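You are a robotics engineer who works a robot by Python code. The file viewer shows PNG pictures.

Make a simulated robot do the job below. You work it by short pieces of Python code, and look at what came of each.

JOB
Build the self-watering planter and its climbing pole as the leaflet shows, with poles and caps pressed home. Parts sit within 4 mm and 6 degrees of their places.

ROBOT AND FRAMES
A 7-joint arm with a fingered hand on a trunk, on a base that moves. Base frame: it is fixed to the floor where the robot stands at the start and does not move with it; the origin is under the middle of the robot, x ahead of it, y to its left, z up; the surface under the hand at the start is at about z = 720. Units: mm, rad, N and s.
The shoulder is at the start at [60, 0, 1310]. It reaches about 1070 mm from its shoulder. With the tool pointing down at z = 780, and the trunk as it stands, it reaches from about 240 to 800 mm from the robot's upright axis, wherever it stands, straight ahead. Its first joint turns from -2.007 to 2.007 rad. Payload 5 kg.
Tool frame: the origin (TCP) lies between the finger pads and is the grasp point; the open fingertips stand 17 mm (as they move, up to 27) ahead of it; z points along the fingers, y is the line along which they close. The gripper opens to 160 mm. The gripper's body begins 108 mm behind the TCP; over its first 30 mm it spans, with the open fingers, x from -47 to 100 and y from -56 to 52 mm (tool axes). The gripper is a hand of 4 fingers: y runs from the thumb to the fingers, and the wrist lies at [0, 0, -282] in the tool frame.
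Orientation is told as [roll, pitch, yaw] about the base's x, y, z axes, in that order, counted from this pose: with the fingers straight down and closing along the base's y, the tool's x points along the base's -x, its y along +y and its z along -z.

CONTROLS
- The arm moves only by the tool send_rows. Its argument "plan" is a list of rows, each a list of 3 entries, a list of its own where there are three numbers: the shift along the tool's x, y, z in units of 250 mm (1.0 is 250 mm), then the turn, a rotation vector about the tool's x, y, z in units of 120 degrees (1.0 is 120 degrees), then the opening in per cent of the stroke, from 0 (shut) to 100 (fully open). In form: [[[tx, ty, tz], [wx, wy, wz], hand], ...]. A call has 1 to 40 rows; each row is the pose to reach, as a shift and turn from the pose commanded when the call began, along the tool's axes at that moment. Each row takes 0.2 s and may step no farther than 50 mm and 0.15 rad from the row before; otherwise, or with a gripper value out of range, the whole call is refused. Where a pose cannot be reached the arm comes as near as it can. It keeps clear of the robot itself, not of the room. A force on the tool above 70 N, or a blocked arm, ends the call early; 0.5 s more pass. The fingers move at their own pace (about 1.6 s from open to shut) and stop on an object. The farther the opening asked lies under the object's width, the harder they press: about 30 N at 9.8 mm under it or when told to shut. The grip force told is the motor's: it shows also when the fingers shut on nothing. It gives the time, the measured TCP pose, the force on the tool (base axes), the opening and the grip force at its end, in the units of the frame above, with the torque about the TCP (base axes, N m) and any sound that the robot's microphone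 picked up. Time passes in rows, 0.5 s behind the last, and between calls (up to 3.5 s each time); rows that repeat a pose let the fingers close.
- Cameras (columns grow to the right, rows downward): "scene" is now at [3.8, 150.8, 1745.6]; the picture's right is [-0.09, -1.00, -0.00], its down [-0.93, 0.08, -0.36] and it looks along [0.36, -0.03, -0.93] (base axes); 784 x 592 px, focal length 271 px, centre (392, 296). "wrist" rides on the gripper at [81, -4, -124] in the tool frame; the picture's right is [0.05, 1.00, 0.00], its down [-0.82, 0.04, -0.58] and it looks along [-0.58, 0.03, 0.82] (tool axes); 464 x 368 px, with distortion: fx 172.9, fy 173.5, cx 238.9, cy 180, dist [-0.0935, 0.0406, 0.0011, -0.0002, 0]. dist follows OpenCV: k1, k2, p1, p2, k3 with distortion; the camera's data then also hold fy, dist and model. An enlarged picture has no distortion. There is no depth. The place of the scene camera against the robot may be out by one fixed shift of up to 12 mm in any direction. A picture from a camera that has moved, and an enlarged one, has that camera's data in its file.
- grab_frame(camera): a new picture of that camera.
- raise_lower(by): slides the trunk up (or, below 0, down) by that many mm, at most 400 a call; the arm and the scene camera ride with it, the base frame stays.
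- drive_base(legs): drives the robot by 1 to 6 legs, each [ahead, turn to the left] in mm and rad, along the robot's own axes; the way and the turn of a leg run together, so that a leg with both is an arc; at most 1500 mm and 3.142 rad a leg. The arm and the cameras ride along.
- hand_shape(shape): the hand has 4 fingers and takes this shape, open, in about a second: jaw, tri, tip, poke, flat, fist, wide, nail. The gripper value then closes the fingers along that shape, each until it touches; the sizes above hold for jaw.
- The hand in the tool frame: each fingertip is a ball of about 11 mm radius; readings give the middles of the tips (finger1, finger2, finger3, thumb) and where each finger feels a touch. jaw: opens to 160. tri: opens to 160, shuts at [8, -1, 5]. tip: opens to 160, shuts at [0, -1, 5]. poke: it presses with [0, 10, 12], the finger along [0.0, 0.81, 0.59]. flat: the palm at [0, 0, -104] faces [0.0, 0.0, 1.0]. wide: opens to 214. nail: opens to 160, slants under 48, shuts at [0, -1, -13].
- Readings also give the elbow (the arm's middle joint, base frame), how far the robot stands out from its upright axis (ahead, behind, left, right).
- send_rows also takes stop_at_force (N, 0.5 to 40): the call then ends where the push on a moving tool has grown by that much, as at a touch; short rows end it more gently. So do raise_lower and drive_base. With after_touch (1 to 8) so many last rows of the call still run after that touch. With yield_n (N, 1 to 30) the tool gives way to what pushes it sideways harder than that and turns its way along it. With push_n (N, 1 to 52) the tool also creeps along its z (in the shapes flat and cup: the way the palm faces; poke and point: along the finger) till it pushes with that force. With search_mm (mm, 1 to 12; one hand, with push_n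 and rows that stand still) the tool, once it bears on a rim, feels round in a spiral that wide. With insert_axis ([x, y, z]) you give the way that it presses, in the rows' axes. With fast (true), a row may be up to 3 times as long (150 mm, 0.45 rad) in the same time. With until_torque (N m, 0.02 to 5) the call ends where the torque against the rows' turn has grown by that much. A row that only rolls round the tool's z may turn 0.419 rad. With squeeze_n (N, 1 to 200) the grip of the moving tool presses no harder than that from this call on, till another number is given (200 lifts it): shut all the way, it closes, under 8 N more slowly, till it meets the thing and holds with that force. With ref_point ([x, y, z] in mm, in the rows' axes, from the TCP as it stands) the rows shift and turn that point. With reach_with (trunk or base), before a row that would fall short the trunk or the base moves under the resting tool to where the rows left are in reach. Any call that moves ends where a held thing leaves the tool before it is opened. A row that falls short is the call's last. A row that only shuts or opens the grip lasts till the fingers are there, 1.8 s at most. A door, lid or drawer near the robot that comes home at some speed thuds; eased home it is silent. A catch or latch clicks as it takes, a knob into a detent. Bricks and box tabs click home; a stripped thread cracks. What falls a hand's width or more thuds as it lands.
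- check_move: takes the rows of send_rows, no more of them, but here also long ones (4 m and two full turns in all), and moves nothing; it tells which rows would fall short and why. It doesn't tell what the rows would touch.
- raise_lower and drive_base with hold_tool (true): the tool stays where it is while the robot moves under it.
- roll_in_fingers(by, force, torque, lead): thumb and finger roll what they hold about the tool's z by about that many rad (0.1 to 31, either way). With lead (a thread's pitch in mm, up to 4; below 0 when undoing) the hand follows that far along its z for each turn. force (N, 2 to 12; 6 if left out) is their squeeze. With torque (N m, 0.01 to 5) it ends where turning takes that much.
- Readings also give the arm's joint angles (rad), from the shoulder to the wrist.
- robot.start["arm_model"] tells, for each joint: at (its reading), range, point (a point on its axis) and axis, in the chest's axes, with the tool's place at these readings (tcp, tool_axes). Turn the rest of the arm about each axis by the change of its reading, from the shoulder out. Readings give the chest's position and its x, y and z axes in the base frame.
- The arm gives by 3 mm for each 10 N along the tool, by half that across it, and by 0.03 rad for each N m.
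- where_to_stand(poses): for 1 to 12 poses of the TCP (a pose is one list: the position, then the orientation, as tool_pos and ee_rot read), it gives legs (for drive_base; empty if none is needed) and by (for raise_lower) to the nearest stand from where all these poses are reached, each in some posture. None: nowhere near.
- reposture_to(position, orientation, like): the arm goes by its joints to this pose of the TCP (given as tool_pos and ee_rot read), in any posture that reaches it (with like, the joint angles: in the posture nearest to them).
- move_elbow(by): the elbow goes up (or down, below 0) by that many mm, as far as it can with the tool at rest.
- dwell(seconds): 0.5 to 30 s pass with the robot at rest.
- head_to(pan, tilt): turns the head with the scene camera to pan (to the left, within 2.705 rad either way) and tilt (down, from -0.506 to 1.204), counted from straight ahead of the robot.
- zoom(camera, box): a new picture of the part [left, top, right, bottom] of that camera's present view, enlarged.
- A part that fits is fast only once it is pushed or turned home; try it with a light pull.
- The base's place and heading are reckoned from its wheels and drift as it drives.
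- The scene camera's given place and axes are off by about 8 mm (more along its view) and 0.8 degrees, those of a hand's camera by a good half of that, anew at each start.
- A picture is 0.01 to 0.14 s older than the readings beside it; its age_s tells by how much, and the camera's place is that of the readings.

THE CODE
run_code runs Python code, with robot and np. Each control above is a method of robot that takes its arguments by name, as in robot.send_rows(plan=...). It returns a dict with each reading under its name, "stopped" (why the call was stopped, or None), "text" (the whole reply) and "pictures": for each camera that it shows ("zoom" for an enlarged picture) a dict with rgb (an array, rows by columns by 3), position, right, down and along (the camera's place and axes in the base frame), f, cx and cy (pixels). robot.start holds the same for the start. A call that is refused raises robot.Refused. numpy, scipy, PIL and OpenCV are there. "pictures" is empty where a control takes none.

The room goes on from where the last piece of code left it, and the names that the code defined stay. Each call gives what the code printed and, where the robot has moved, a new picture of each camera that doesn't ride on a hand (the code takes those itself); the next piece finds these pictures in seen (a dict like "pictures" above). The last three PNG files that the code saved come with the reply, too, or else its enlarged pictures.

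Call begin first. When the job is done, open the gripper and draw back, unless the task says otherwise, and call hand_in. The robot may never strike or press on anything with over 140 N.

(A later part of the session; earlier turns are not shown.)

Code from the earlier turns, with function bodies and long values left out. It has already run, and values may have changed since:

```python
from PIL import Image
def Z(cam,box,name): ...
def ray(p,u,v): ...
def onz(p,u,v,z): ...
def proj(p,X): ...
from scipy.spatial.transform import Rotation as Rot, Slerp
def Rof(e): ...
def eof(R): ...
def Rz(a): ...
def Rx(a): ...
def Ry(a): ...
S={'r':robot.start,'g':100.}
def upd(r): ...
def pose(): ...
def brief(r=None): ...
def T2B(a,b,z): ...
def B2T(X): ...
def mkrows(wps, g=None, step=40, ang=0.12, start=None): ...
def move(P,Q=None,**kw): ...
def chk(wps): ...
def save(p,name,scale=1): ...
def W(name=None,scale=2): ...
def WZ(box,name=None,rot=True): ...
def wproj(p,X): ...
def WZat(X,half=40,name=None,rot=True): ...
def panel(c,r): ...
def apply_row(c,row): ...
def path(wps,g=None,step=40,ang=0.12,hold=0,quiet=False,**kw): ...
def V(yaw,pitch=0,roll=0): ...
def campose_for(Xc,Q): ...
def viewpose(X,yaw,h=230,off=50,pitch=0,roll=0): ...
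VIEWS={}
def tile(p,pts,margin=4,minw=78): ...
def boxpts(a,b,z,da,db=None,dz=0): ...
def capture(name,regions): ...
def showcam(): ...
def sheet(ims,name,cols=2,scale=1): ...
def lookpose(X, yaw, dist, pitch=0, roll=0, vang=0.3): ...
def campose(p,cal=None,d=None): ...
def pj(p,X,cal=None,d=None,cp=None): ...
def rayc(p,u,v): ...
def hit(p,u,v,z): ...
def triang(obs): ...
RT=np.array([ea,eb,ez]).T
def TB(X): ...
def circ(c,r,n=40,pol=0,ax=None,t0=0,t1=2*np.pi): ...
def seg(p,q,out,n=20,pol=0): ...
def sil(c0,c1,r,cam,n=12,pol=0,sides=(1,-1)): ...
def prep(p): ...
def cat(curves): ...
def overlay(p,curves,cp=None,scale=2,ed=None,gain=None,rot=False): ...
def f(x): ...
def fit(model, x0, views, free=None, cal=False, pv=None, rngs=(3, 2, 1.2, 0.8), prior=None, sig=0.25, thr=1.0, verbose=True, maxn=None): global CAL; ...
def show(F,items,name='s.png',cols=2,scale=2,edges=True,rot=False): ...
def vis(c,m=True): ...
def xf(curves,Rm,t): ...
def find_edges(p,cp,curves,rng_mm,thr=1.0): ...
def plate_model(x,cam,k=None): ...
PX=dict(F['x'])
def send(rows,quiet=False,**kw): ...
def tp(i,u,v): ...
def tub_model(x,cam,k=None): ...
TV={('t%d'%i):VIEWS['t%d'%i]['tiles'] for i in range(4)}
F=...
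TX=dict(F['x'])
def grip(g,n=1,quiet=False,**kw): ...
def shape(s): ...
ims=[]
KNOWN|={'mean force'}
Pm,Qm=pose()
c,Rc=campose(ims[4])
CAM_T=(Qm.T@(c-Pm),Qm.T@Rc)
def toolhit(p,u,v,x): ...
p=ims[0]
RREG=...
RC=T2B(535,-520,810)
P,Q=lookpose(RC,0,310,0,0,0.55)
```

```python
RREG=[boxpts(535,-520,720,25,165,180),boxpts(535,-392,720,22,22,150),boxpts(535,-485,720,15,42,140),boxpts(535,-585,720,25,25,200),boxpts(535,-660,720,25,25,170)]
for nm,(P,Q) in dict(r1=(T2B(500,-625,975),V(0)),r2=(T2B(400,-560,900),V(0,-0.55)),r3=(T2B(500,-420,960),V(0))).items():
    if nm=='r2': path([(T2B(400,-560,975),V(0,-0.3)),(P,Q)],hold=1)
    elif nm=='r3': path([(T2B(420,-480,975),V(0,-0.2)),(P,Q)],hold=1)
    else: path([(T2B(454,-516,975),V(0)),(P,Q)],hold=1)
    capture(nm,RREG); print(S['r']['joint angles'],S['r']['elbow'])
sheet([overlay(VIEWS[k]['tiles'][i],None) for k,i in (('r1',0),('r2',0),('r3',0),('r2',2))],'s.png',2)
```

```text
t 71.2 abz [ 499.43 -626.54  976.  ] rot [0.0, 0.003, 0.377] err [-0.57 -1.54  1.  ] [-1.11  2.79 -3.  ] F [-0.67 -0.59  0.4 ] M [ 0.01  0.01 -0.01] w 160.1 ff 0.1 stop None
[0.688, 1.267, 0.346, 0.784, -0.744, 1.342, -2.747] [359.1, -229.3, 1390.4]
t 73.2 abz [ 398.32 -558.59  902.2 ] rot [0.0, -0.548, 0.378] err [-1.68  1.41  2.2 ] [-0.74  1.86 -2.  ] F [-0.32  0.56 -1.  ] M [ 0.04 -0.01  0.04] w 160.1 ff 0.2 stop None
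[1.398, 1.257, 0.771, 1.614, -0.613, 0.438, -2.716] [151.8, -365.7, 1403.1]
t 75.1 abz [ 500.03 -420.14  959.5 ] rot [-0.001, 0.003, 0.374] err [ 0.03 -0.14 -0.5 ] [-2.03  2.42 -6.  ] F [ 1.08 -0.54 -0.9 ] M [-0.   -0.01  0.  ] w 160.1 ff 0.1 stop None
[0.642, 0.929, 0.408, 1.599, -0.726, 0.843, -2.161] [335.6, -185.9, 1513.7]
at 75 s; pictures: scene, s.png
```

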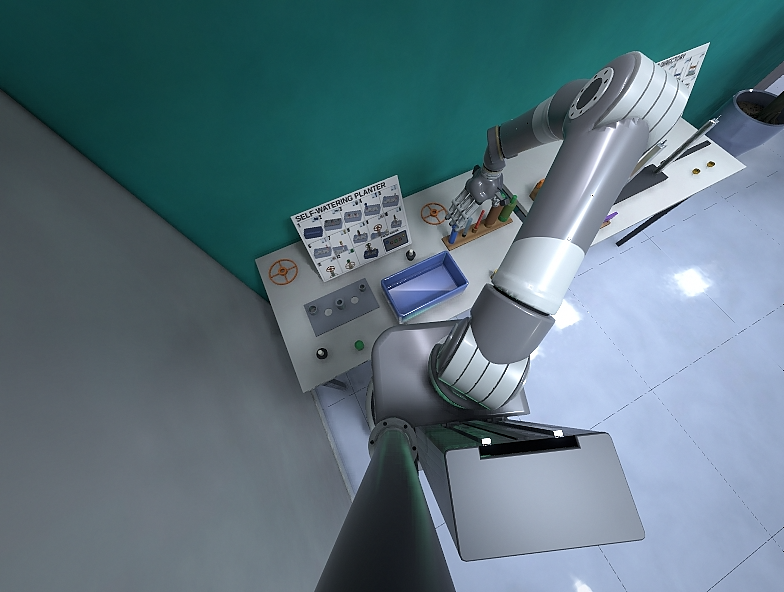

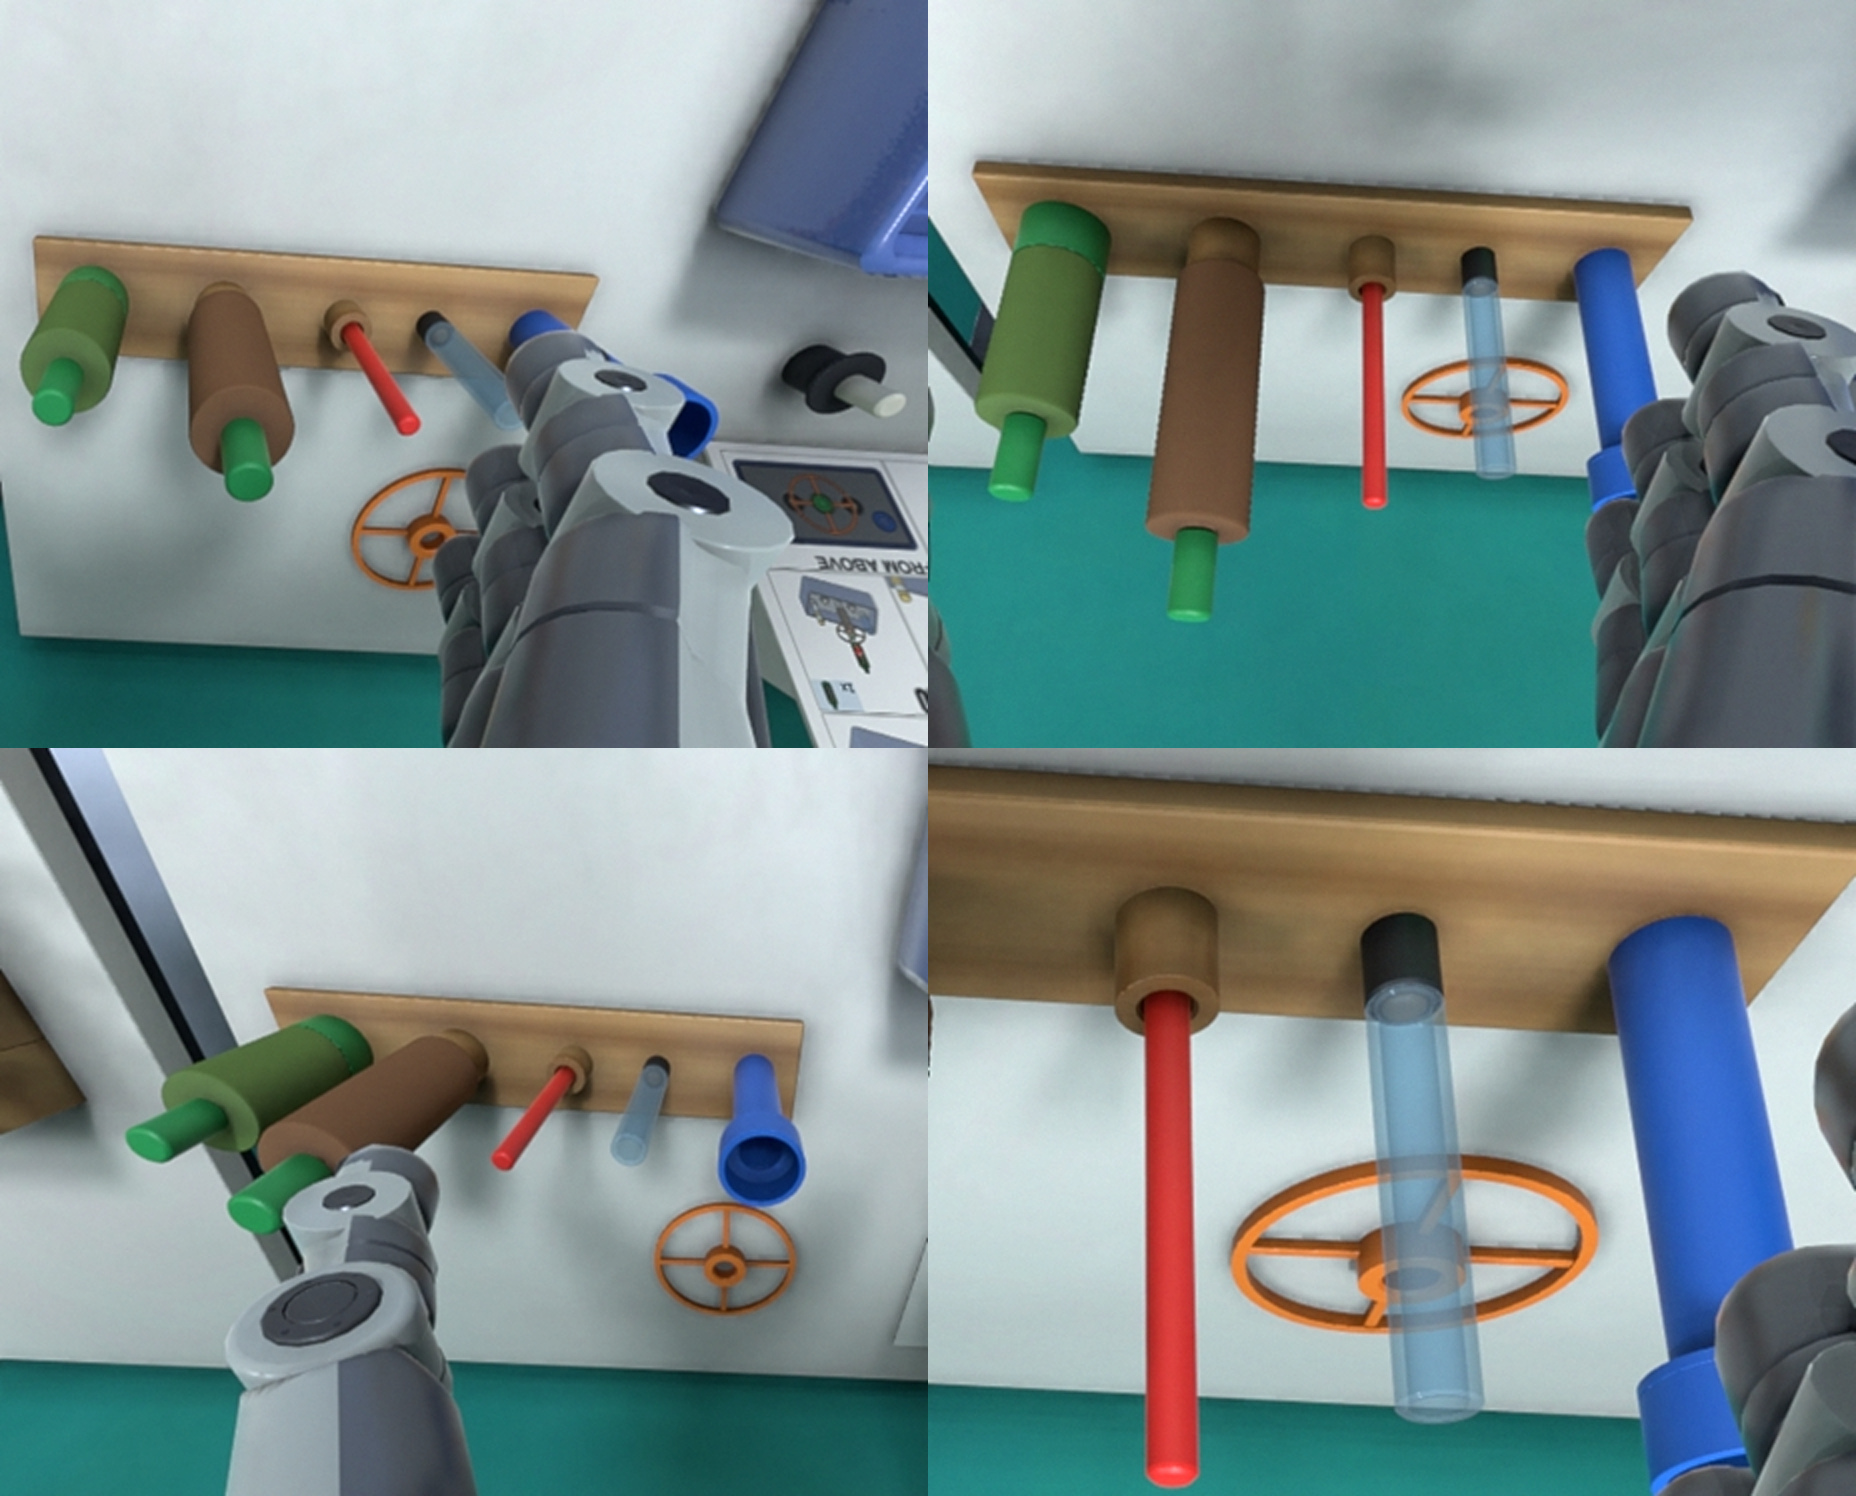

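```python
r0=VIEWS['r0']['tiles']; r1=VIEWS['r1']['tiles']; r2=VIEWS['r2']['tiles']; r3=VIEWS['r3']['tiles']
def q(p,u,v): return (p,(u%928)/2,(v%748)/2)
print('blue top',triang([q(r0[1],1432,580),q(r3[0],762,1168)]))
print('clear top',triang([q(r0[2],659,1305),q(r3[0],629,1148),q(r2[2],1438,1406)]))
print('clear black top',triang([q(r0[2],603,1007),q(r3[0],655,1074),q(r2[2],1405,1003)]))
print('red top',triang([q(r0[2],310,1358),q(r3[0],503,1160),q(r2[2],1171,1474),q(r1[0],408,425)]))
print('red sock',triang([q(r0[2],333,1000),q(r3[0],570,1077),q(r2[2],1168,1008),q(r1[0],350,331)]))
print('brown pin',triang([q(r0[3],1439,1428),q(r3[0],252,1213),q(r2[0],1189,612),q(r1[0],249,481)]))
print('brown body top',triang([q(r0[3],1497,1288),q(r2[0],1197,528),q(r1[0],242,429)]))
print('green pin',triang([q(r3[0],146,1145),q(r2[0],1010,492),q(r1[0],52,407)]))
print('green body top',triang([q(r3[0],210,1110),q(r2[0],1026,414),q(r1[0],66,370)]))
print('ring hub',triang([q(r3[0],725,1269),q(r0[0],593,494),q(r1[0],432,540),q(r2[2],1412,1279)]))
print('rack corner',triang([q(r3[0],266,994),q(r0[3],1218,806),q(r1[0],34,242),q(r2[0],973,173)]),triang([q(r3[0],803,1025),q(r0[1],1420,108),q(r1[0],599,279),q(r2[0],1693,219)]))
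```

```text
blue top (array([ 536.82, -401.05,  862.45]), [0.33, 0.33])
clear top (array([ 535.96, -465.64,  851.05]), [0.64, 1.08, 0.48])
clear black top (array([ 535.09, -465.46,  753.14]), [1.36, 1.74, 0.39])
red top (array([ 537.58, -520.47,  866.67]), [0.11, 1.53, 1.12, 1.42])
red sock (array([ 538.72, -519.94,  753.25]), [0.99, 1.86, 1.91, 1.76])
brown pin (array([ 536.63, -595.52,  917.27]), [0.79, 1.56, 0.78, 1.02])
brown body top (array([ 535.5 , -595.54,  882.85]), [0.17, 0.86, 1.0])
green pin (array([ 535.44, -675.32,  870.21]), [1.01, 0.91, 1.06])
green body top (array([ 534.55, -675.26,  834.12]), [1.0, 0.8, 0.99])
ring hub (array([ 709.25, -414.25,  733.56]), [1.49, 0.88, 2.06, 1.76])
rack corner (array([ 503.93, -709.98,  727.21]), [0.46, 0.98, 0.12, 0.68]) (array([ 505.54, -371.42,  729.68]), [0.53, 0.93, 1.47, 0.98])
at 75 s; pictures: none, as the robot has not moved
```

```python
def rev(spec):
    # spec(x)-> list of ('c',z0,z1,r) silhouettes or ('r',z,r,side[,pol]); z up from the reference point (a,b,z); tilt ta,tb in degrees (top leans toward +a,+b)
    def model(x,cam,k=None):
        Rm=Ry(np.radians(x.get('ta',0)))@Rx(-np.radians(x.get('tb',0))); t=np.array([x['a'],x['b'],x['z']]); cl=Rm.T@(cam-t); cs=[]
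        for e in spec(x):
            if e[0]=='c': cs+=[vis(s) for s in sil((0,0,e[1]),(0,0,e[2]),e[3],cl,e[4] if len(e)>4 else 12)]
            else:
                c=circ((0,0,e[1]),e[2],32,e[4] if len(e)>4 else 0); dd=cl[:2]-c[0][:,:2]; fc=(dd*c[2][:,:2]).sum(1)/np.linalg.norm(dd,axis=1)
                cs.append(vis(c,{'all':fc>-2,'near':fc>0.15,'far':fc<-0.1}[e[3]]))
        return xf(cs,Rm,t)
    return model
M={}
M['blue']=rev(lambda x:[('r',0,x['R'],'all'),('r',0,x['Ri'],'all'),('c',-x['H']+2,-2,x['R'],5),('r',-x['H'],x['R'],'near'),('c',-x['L']+4,-x['H']-25,x['r']),('r',-x['L'],x['r'],'near')])
M['clear']=rev(lambda x:[('r',0,x['r'],'far'),('c',-x['L']+22,-4,x['r'],16),('c',-x['L']+2,-x['L']+18,x['r'],5),('r',-x['L'],x['r'],'near')])
M['red']=rev(lambda x:[('r',-0.5,x['r']-0.2,'far'),('c',-x['Lv'],-3,x['r'],24)])
M['pole']=rev(lambda x:[('r',-0.7,x['r']-0.3,'far'),('c',-x['H']+14,-3,x['r'],6),('r',-x['H'],x['R'],'all'),('c',-x['L']+3,-x['H']-3,x['R'],20),('r',-x['L'],x['R'],'near')])
X={}; FF={}
def rv(i,keys=('r0','r1','r2','r3')): return {k:[VIEWS[k]['tiles'][i]] for k in keys}
init=dict(blue=('blue',dict(a=536.8,b=-401,z=862.5,R=18.5,Ri=16,H=22,L=132,r=13),{'r0':[r0[1]],'r3':[r3[1]],'r2':[r2[2]]}),
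 clear=('clear',dict(a=536,b=-465.5,z=851,r=8,L=121),{'r0':[r0[2]],'r3':[r3[2]],'r2':[r2[2]],'r1':[r1[2]]}),
 red=('red',dict(a=537.5,b=-520.4,z=866.7,r=4.5,Lv=100,ta=0,tb=0),{'r0':[r0[2]],'r3':[r3[2]],'r2':[r2[2]],'r1':[r1[2]]}),
 brown=('pole',dict(a=536,b=-595.5,z=917.3,r=8,H=34.5,R=20,L=120+34),{'r0':[r0[3]],'r2':[r2[3]],'r1':[r1[3]]}),
 green=('pole',dict(a=535,b=-675.3,z=870,r=8,H=35,R=20,L=140),{'r3':[r3[4]],'r2':[r2[4]],'r1':[r1[4]]}))
ims=[]
for nm,(m,x0,vs) in init.items():
    print(nm,end=' '); FF[nm]=fit(M[m],x0,vs,free=[k for k in x0 if k!='Lv'],pv=(0.6,0.0012),rngs=(4,2.5,1.2,0.7),thr=2); X[nm]=dict(FF[nm]['x'])
    for k in list(vs)[:3]:
        F=FF[nm]; p=vs[k][0]; cp=campose(p,None,F['D'][k]); ims.append(overlay(p,F['model'](F['x'],B2T(cp[0])),cp,1.3,F['E'][k][0]))
sheet(ims,'s.png',3)
```

```text
blue n 267 med|r| 0.05 a=536.91(0.87) b=-401.43(0.56) z=863.49(0.88) R=17.70(0.12) Ri=17.71(0.12) H=25.39(0.38) L=129.70(0.60) r=13.53(0.10)
clear n 274 med|r| 0.08 a=538.06(0.69) b=-465.81(0.42) z=849.87(0.80) r=8.82(0.06) L=118.25(0.50)
red n 254 med|r| 0.05 a=537.49(0.67) b=-520.49(0.37) z=867.76(0.74) r=5.07(0.05) ta=0.13(0.19) tb=0.09(0.10)
brown n 315 med|r| 0.11 a=536.71(0.87) b=-595.61(0.42) z=919.57(0.70) r=8.82(0.12) H=36.68(0.28) R=21.73(0.11) L=159.43(0.73)
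green n 290 med|r| 0.11 a=535.59(0.73) b=-675.29(0.61) z=871.66(0.78) r=8.85(0.11) H=36.49(0.32) R=21.70(0.10) L=140.83(0.59)
at 75 s; pictures: none, as the robot has not moved
```

View /workdir/runs/start0/s.png

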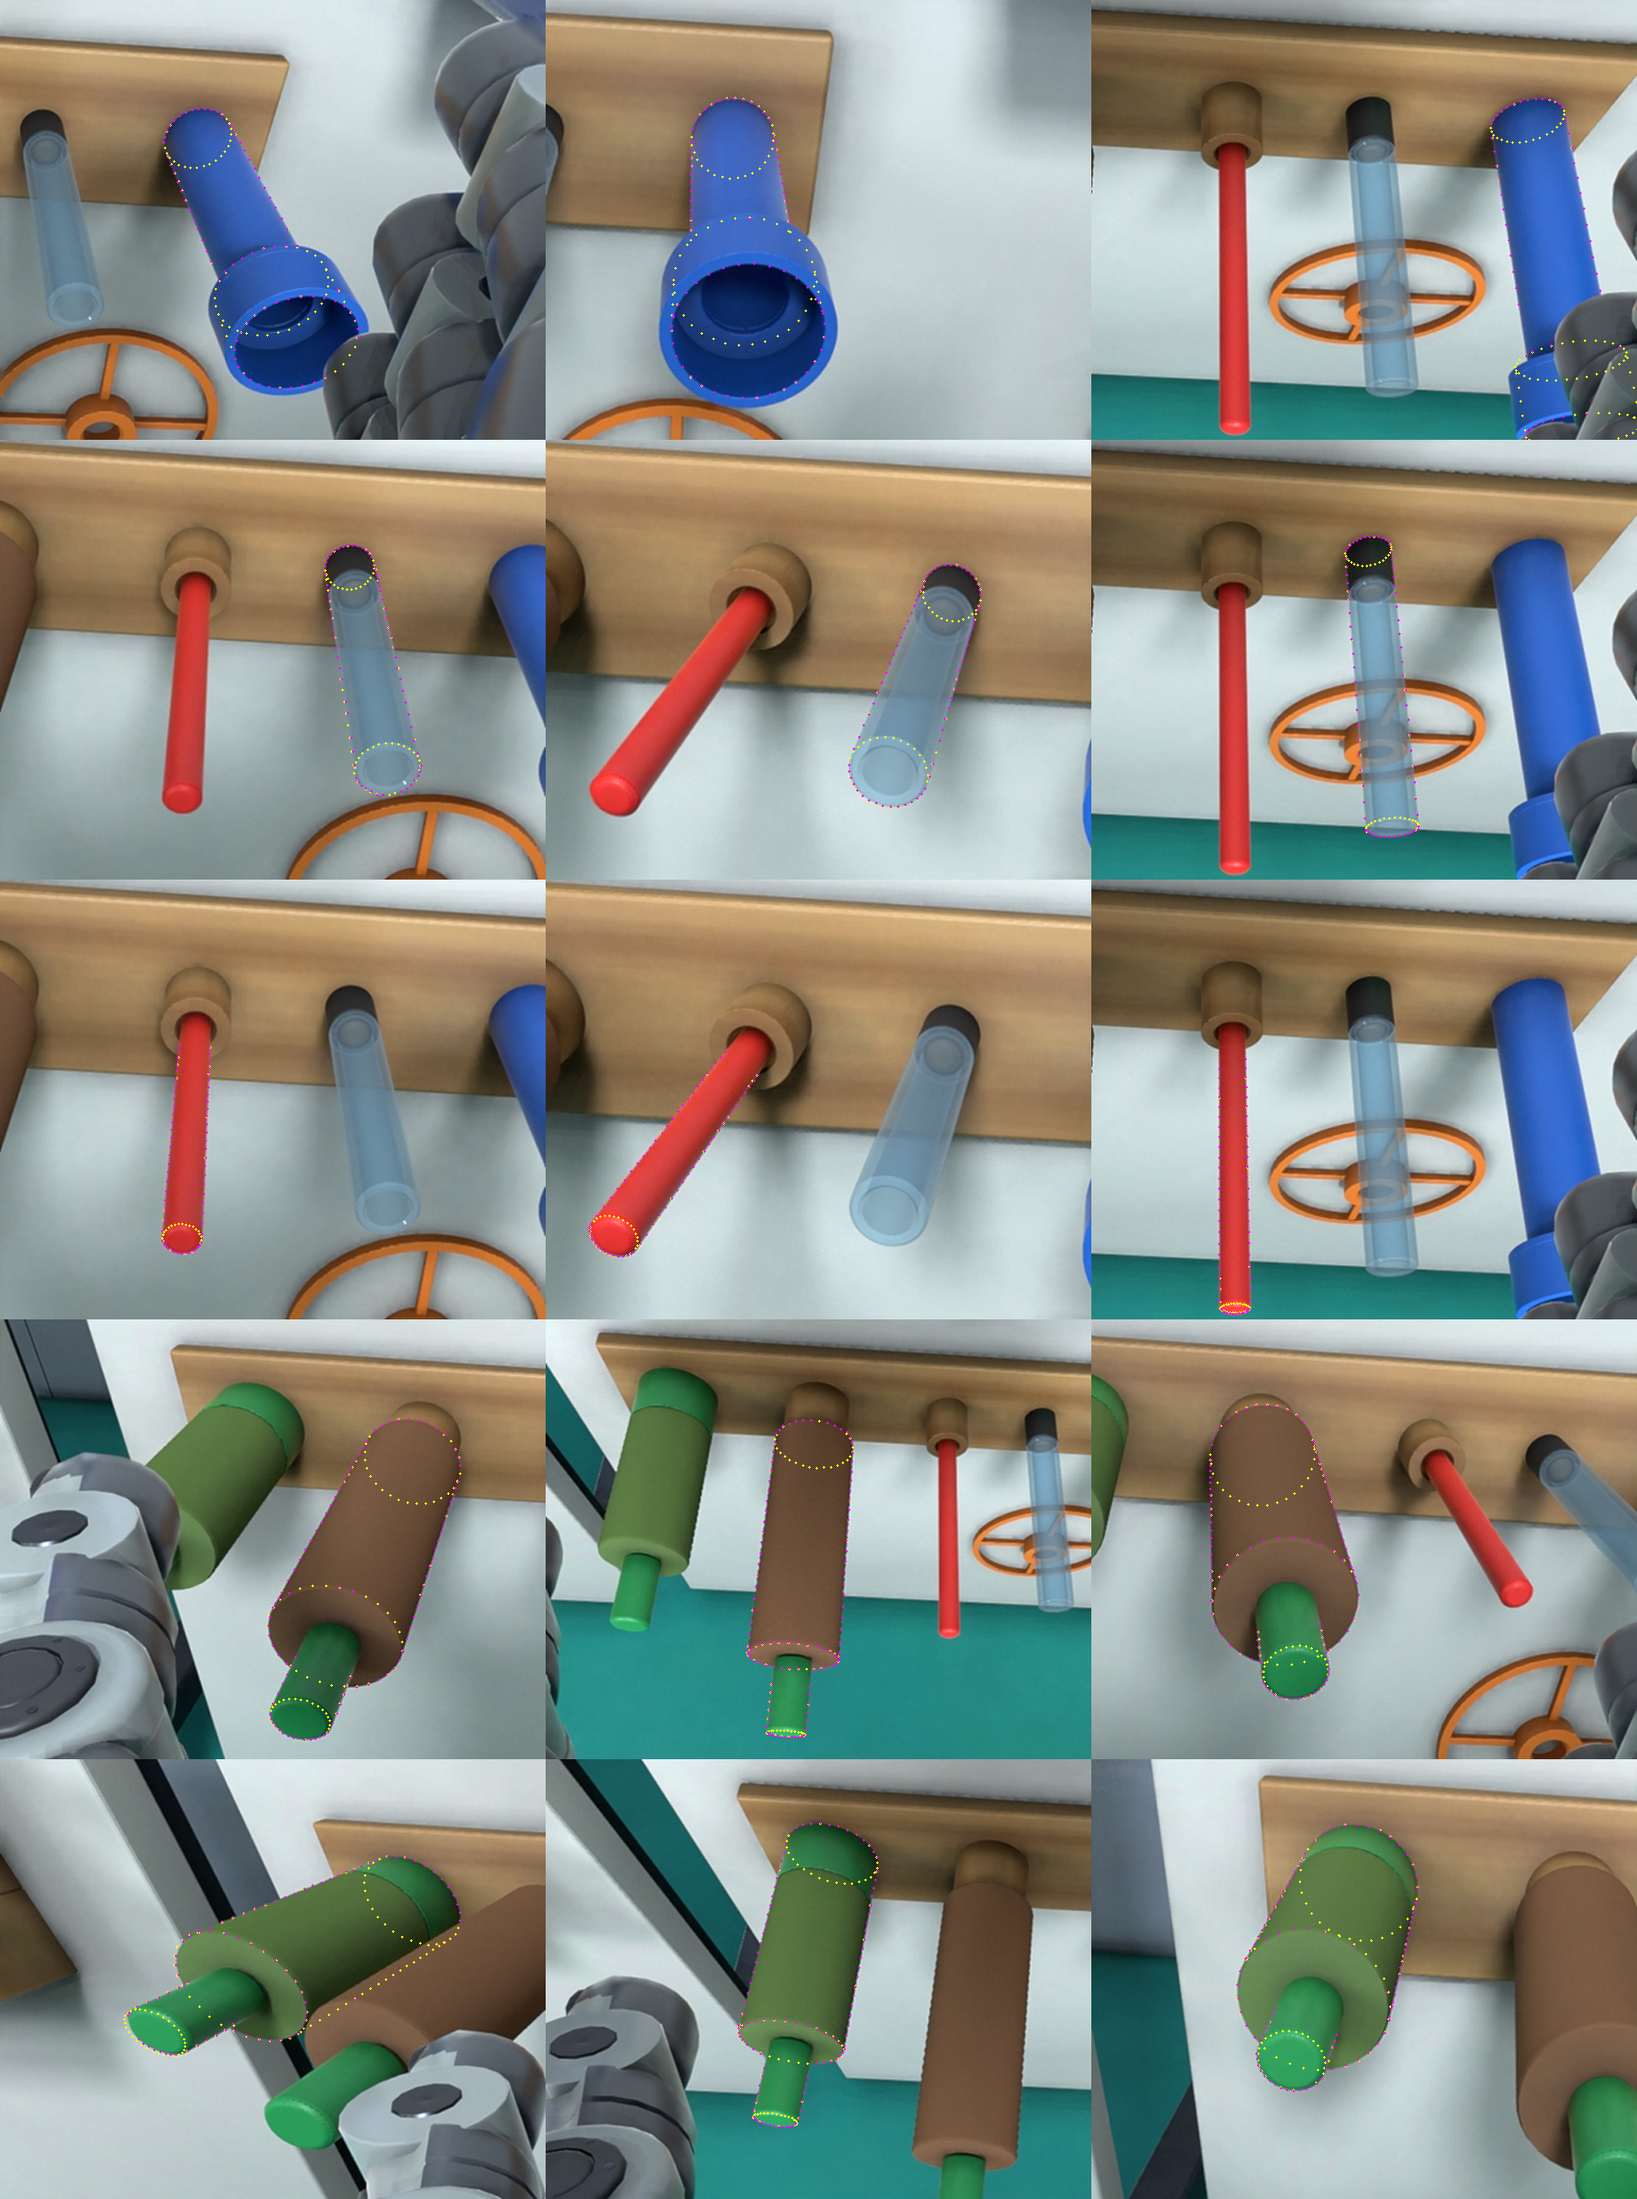

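```python
def preg(a,b,z=720): return [boxpts(a,b,z,78,140,40),boxpts(a,b,z,22,75,48),boxpts(a+20,b-105,z,55,40,30),boxpts(a+20,b+105,z,55,40,30)]
POSEK=['a','b','z','yaw']
path([(T2B(470,-150,960),V(0)),(T2B(490,155,900),V(0)),(T2B(497,156,850),V(0))],hold=1)
capture('q0',preg(490,155))
x0=dict(PX); x0.update(a=490.5,b=154.5,yaw=-0.5)
F=fit(plate_model,x0,{'q0':VIEWS['q0']['tiles']},free=POSEK,rngs=(4,2.5,1.2,0.8),thr=2)
PL=dict(F['x']); show(F,[('q0',0),('q0',1)],scale=1.6)
```

```text
t 79.1 abz [496.99 155.66 850.2 ] rot [0.001, -0.002, 0.38] err [-0.01 -0.34  0.2 ] [ 1.67 -1.49  0.  ] F [0.06 0.41 0.2 ] M [ 0.02 -0.03  0.03] w 160.1 ff 0.1 stop None
n 762 med|r| 0.09 a=489.70(0.06) b=153.19(0.04) z=724.62(0.09) yaw=-1.01(0.03)
at 79 s; pictures: scene, s.png
```

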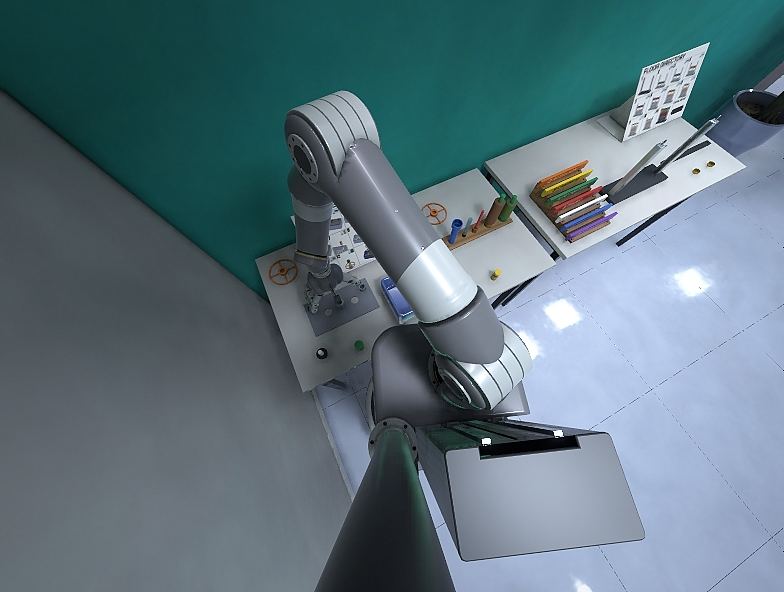

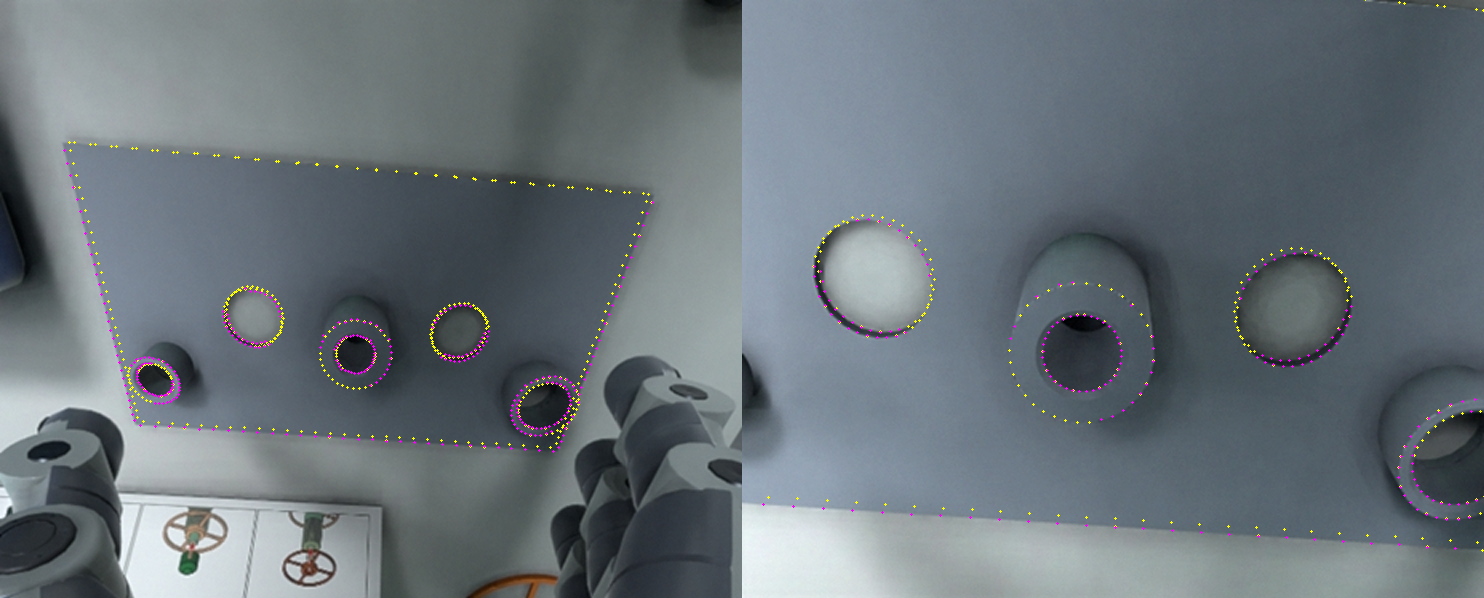

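```python
grip(38,1,quiet=True)
Qg=V(np.radians(-0.6))
move(T2B(PL['a']+7,PL['b']+1,800),Qg,hold=1)
move(T2B(PL['a']+7,PL['b']+1,761),Qg,step=8,hold=1,stop_at_force=6)
capture('q1',[boxpts(490,153,720,78,140,40),boxpts(490,153,720,22,75,48)])
F=fit(plate_model,PL,{'q1':VIEWS['q1']['tiles']},free=POSEK,rngs=(3,1.5,0.8),thr=2)
show(F,[('q1',0),('q1',1)],scale=1.6); print(S['r']['fingertips'])
```

```text
t 82.3 abz [497.55 154.36 799.5 ] rot [0.002, -0.001, 0.371] err [ 0.85  0.17 -0.5 ] [ 2.23 -0.21  1.47] F [ 0.24 -0.74 -0.4 ] M [0.   0.   0.01] w 60.7 ff 0.0 stop None
t 84.2 abz [497.68 153.88 761.1 ] rot [0.002, -0.003, 0.371] err [ 0.98 -0.32  0.1 ] [ 2.95 -2.07  1.47] F [ 0.09 -0.04  0.1 ] M [-0.    0.02 -0.03] w 60.7 ff 0.1 stop None
n 314 med|r| 0.18 a=489.62(0.15) b=152.56(0.08) z=725.56(0.12) yaw=-1.08(0.09)
[[29.5, 41.3, 5.6], [0.4, 39.5, 6.8], [-29.4, 40.1, 5.8], [0.3, -43.5, 4.0]]
at 84 s; pictures: scene, s.png
```

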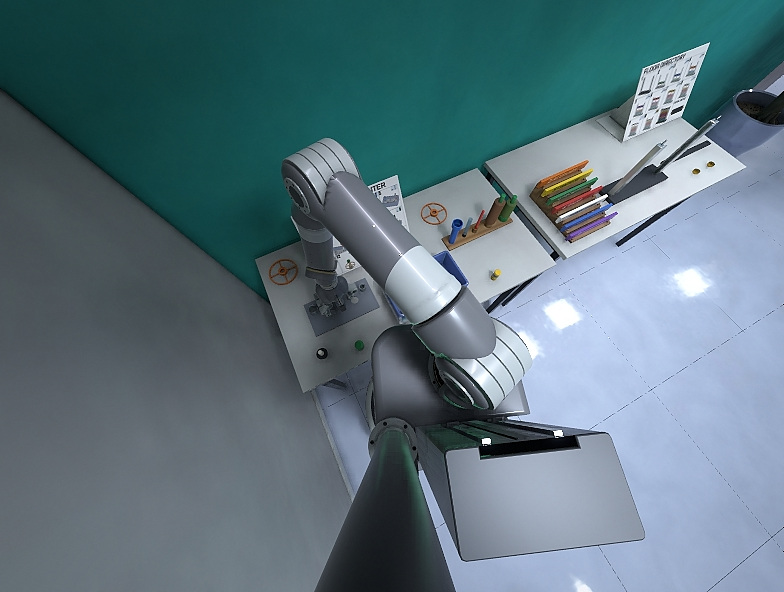

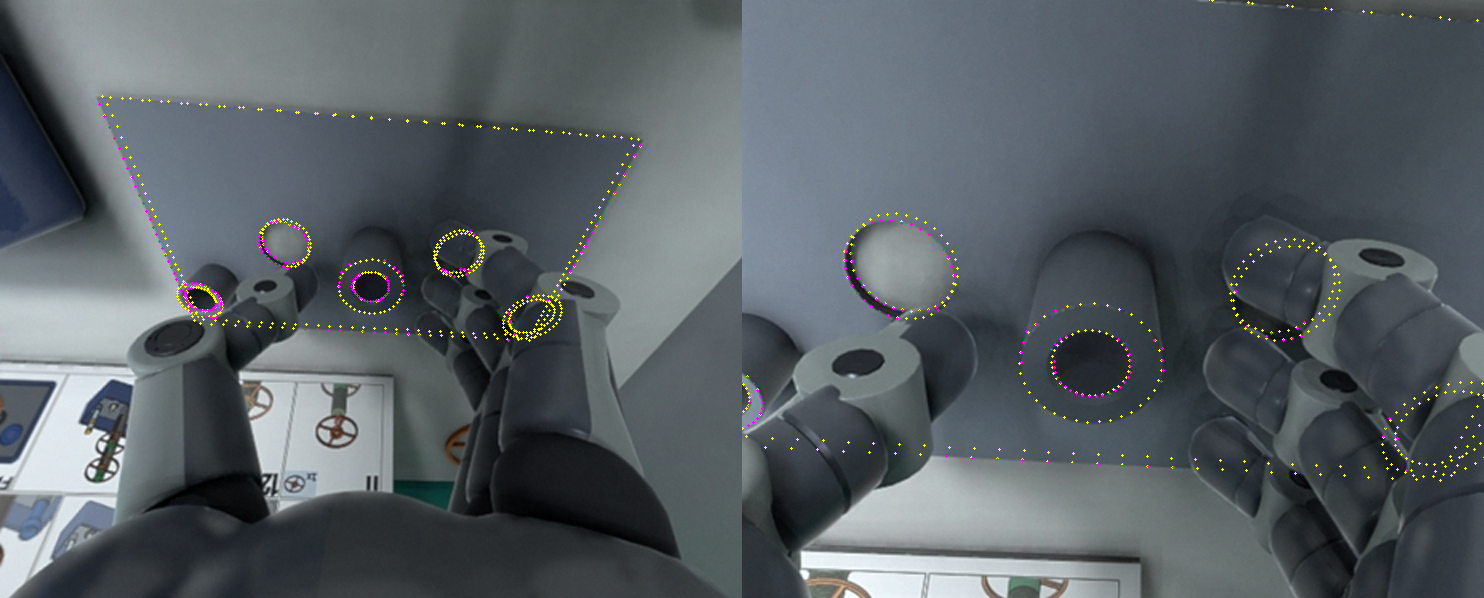

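```python
r=grip(0,3,squeeze_n=20); print(r['text'])
capture('q2',[boxpts(490,153,720,78,140,40),boxpts(490,153,720,22,75,48)])
F=fit(plate_model,dict(PL,tx=0,ty=0),{'q2':VIEWS['q2']['tiles']},free=POSEK+['tx','ty'],rngs=(5,3,1.5,0.8),thr=2)
show(F,[('q2',0),('q2',1)],scale=1.6)
```

```text
t 86.7 abz [497.27 153.93 761.3 ] rot [0.002, -0.003, 0.371] err [ 0.38 -0.2   0.28] [ 2.36 -1.66  1.18] F [-0.56  0.22 -0.4 ] M [ 0.01 -0.    0.  ] w 22.8 ff 0.2 stop None
time_s: 86.7
tool_pos: [404.7, 327.4, 761.3]
ee_rot: [0.002, -0.003, 0.371]
force: [-0.6, 0.0, -0.4]
mean force: [0.03, -0.06, 0.24]
moment: [0.01, 0.0, 0.0]
width: 22.8
finger_force: 0.2
shape: jaw
fingertips: [[30.0, 12.8, 6.8], [0.3, 24.6, 7.0], [-29.3, 12.8, 5.8], [-0.2, -28.8, 3.6]]
joint angles: [-0.651, 1.178, 0.119, 1.808, -0.665, 0.218, -0.7]
elbow: [354.9, 231.3, 1424.5]
joints allow a turn about the tool's z of: [5.411, -2.618]
trunk travel left (down, up): [-919.0, 71.0]
robot x, y, heading: [1.2, -0.3, -0.002]
stands out: [466.0, 302.0, 403.0, 345.0]
chest position: [0.6, 0.9, 1312.1]
chest axes: [[1.0, 0.0, -0.0001], [0.0, 1.0, -0.0002], [0.0001, 0.0002, 1.0]]
head pan, tilt: [-0.089, 1.201]
n 336 med|r| 0.17 a=490.18(0.14) b=151.71(0.08) z=725.56(0.12) yaw=-1.14(0.10) tx=-0.08(0.06) ty=-0.15(0.12)
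at 87 s; pictures: scene, s.png
```

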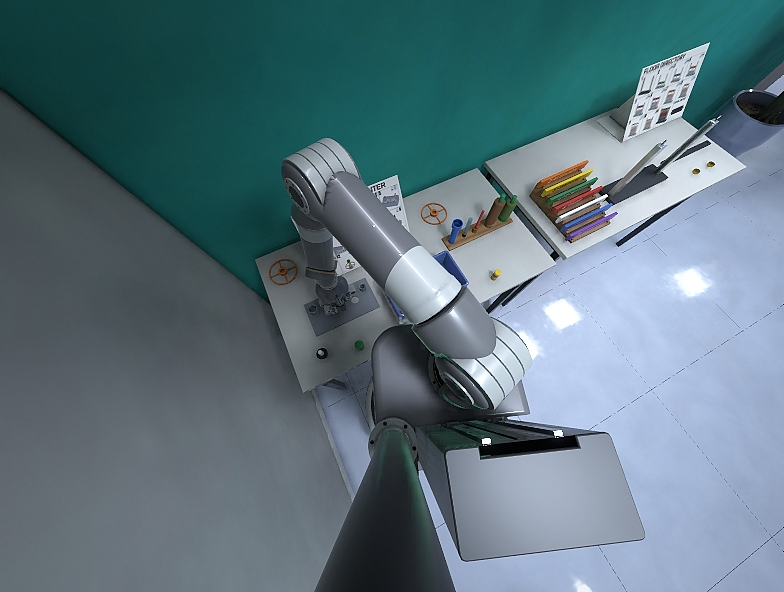

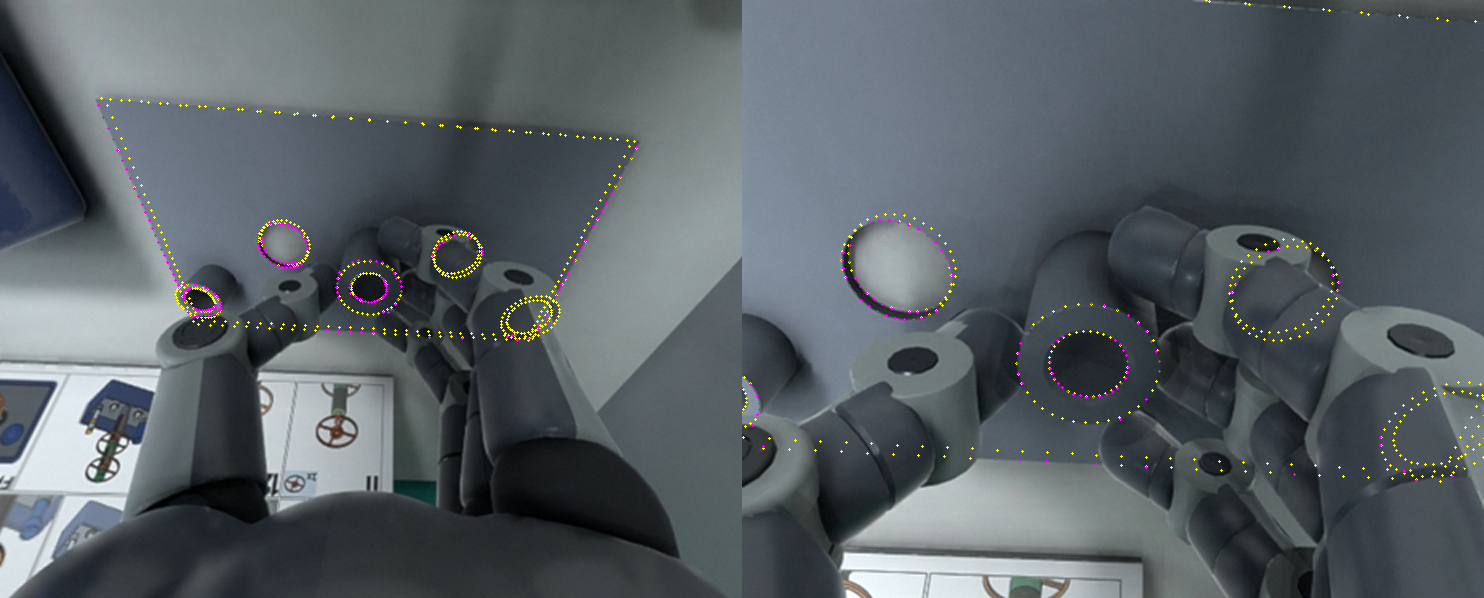

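```python
r=grip(0,5); print(r['text'])
```

```text
t 87.9 abz [497.42 154.3  760.8 ] rot [0.005, -0.001, 0.369] err [ 0.45  0.21 -0.28] [ 3.96  1.62 -1.05] F [-0.2  -0.78  0.4 ] M [0.09 0.01 0.  ] w 18.3 ff 20.0 stop None
   >> touch: [[21.8, 7.3, 4.6], [2.2, 17.1, 6.3], -, [3.2, -13.6, 2.7]]
time_s: 87.9
tool_pos: [404.7, 327.8, 760.8]
ee_rot: [0.005, -0.001, 0.369]
force: [0.1, -0.8, 0.4]
mean force: [-0.01, 0.0, 0.24]
moment: [0.08, 0.04, 0.0]
width: 18.3
finger_force: 20.0
shape: jaw
fingertips: [[29.9, 8.3, 5.2], [0.2, 25.0, 5.7], [-29.6, 0.0, 2.1], [0.1, -24.4, 3.8]]
touch: [[21.8, 7.3, 4.6], [2.2, 17.1, 6.3], -, [3.2, -13.6, 2.7]]
joint angles: [-0.648, 1.18, 0.12, 1.808, -0.665, 0.215, -0.7]
elbow: [355.2, 228.1, 1421.2]
joints allow a turn about the tool's z of: [5.411, -2.618]
trunk travel left (down, up): [-919.0, 71.0]
robot x, y, heading: [1.2, -0.3, -0.002]
stands out: [467.0, 302.0, 400.0, 345.0]
chest position: [0.7, 1.0, 1312.1]
chest axes: [[1.0, 0.0, -0.0001], [0.0, 1.0, -0.0003], [0.0001, 0.0003, 1.0]]
head pan, tilt: [-0.089, 1.201]
at 88 s; pictures: scene
```

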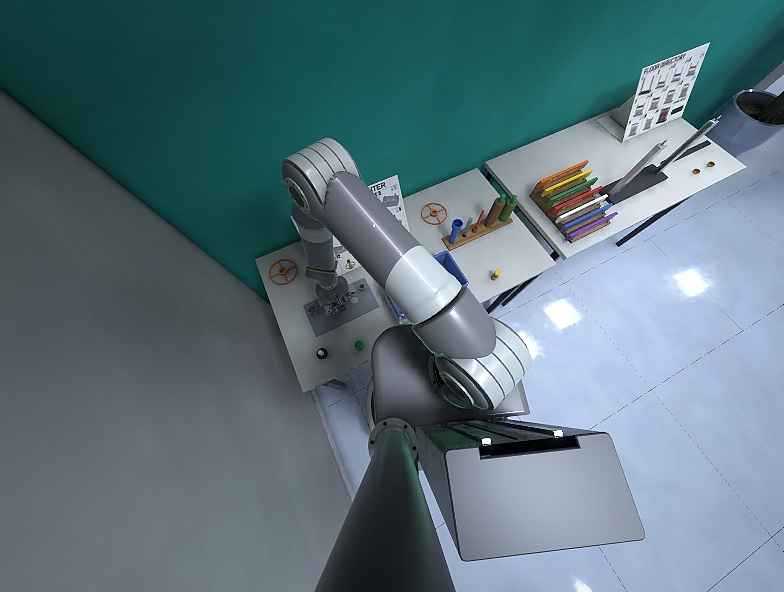

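```python
KNOWN|={'touch'}
def rel(da=0,db=0,dz=0,rot=None,**kw):
    P,Q=S['cmd']; Q2=Q if rot is None else Rot.from_rotvec(TB(np.array(rot,float))).as_matrix()@Q
    return move(P+T2B(da,db,dz),Q2,**kw)
def tips(): print('  tips',S['r']['fingertips'],'touch',S['r'].get('touch'))
rel(dz=25,step=6,hold=2); tips(); print(S['r'].get('mean force'))
capture('q3',[boxpts(490,153,745,78,140,40),boxpts(490,153,745,22,75,48),boxpts(490,50,745,78,45,25),boxpts(490,256,745,78,45,25)])
F=fit(plate_model,dict(F['x'],z=750),{'q3':VIEWS['q3']['tiles']},free=POSEK+['tx','ty'],rngs=(6,4,2.5,1.5,0.8),thr=2)
show(F,[('q3',0),('q3',1),('q3',2),('q3',3)],scale=1.6)
```

```text
t 89.4 abz [496.82 153.9  785.5 ] rot [0.001, -0.004, 0.371] err [-0.24 -0.24 -0.52] [ 0.53 -2.95  1.15] F [ 0.72  1.   -2.6 ] M [-0.03 -0.07  0.01] w 15.8 ff 20.1 stop None
  tips [[30.2, 9.1, 5.9], [-0.5, 25.0, 7.0], [-29.6, 0.0, 2.1], [-0.6, -23.1, 3.6]] touch [[21.6, 7.8, 4.4], [2.3, 17.9, 6.5], None, [3.7, -14.0, 3.9]]
[0.49, -0.45, -1.89]
n 422 med|r| 0.16 a=489.95(0.11) b=154.66(0.07) z=749.48(0.10) yaw=-0.12(0.07) tx=-2.17(0.06) ty=-0.24(0.12)
at 89 s; pictures: scene, s.png
```

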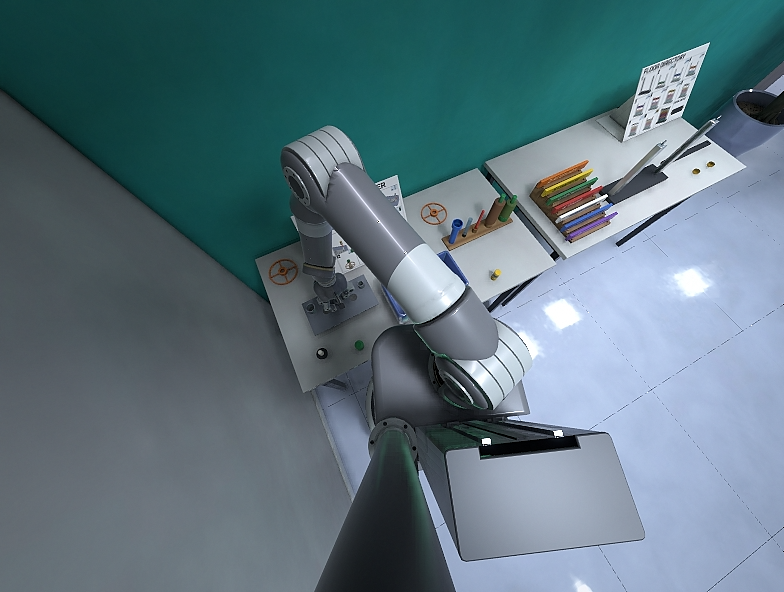

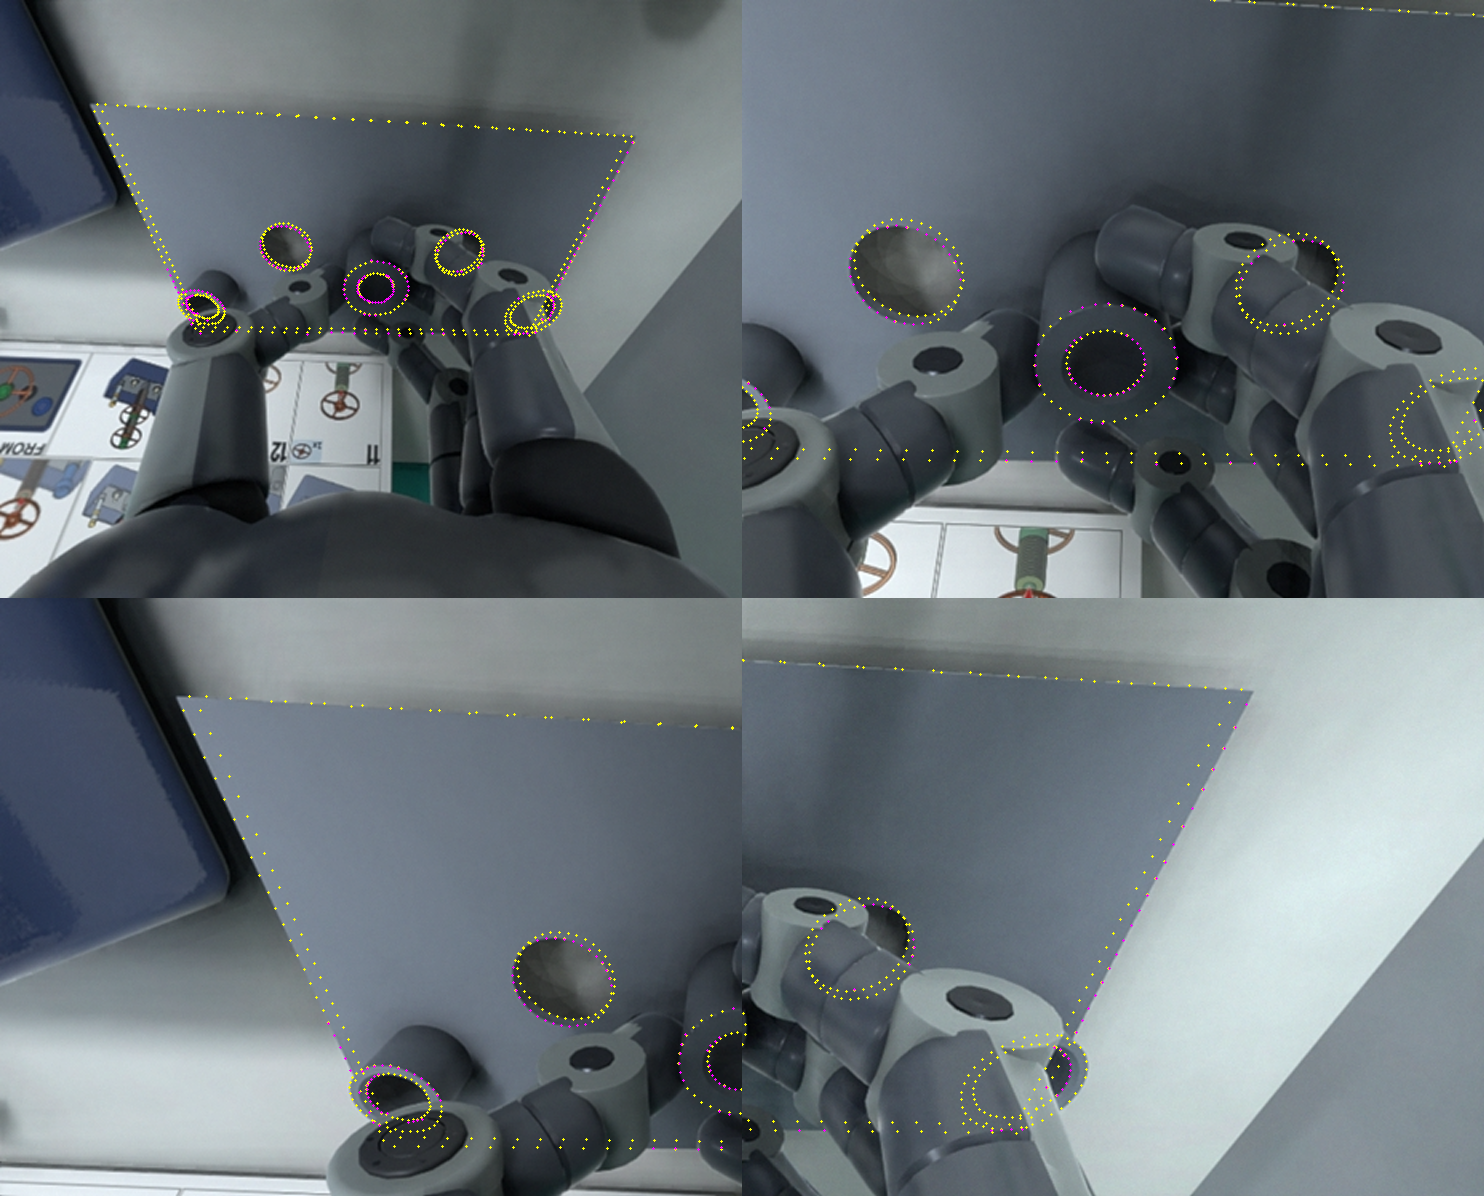

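```python
def Rpl(x): return Rz(np.radians(x['yaw']))@Ry(np.radians(x.get('ty',0)))@Rx(np.radians(x.get('tx',0)))
def carry(x,Rx_,tgt,Rt):
    # command that takes a held thing from (pos x, rot Rx_) to (tgt, Rt), all in table coords
    dR=RT@Rt@Rx_.T@RT.T; P,Q=S['cmd']; X0=TB([x['a'],x['b'],x['z']])
    return TB(tgt)+dR@(P-X0), dR@Q
xp=F['x']; Rt=Rz(np.radians(TX['yaw']))
w1=carry(xp,Rpl(xp),(xp['a'],xp['b'],865),Rt); w2=carry(xp,Rpl(xp),(TX['a'],TX['b'],865),Rt); w3=carry(xp,Rpl(xp),(TX['a'],TX['b'],840),Rt)
path([w1],step=20,quiet=True); path([w2,w3],step=22,hold=2); tips()
def plate_tub_view(name,z):
    a,b=TX['a'],TX['b']
    return capture(name,[boxpts(a,b,z-20,90,155,45),boxpts(a,b,z,22,75,48),boxpts(a-25,b-115,z-20,65,45,25),boxpts(a-25,b+115,z-20,65,45,25)])
v=plate_tub_view('q4',840)
F=fit(plate_model,dict(PL,a=TX['a'],b=TX['b'],z=840,yaw=TX['yaw'],tx=0,ty=0),{'q4':v['tiles']},free=POSEK+['tx','ty'],rngs=(5,3,1.5,0.8),thr=2)
show(F,[('q4',0),('q4',1),('q4',2),('q4',3)],scale=1.6)
```

```text
t 95.3 abz [ 397.66 -171.75  877.9 ] rot [0.039, 0.005, 0.361] err [-1.71 -0.48  1.43] [-0.86  1.26 -0.89] F [-0.59 -0.41 -1.3 ] M [ 0.   -0.02  0.  ] w 16.2 ff 20.3 stop None
  tips [[30.2, 9.1, 5.9], [-0.5, 25.0, 7.0], [-29.6, 0.0, 2.1], [-0.6, -23.1, 3.6]] touch [[21.9, 7.5, 6.0], [2.2, 18.3, 6.2], None, [3.2, -14.5, 4.8]]
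n 452 med|r| 0.13 a=392.78(0.09) b=-167.25(0.06) z=841.23(0.11) yaw=-0.81(0.06) tx=0.48(0.05) ty=-0.93(0.12)
at 95 s; pictures: scene, s.png
```

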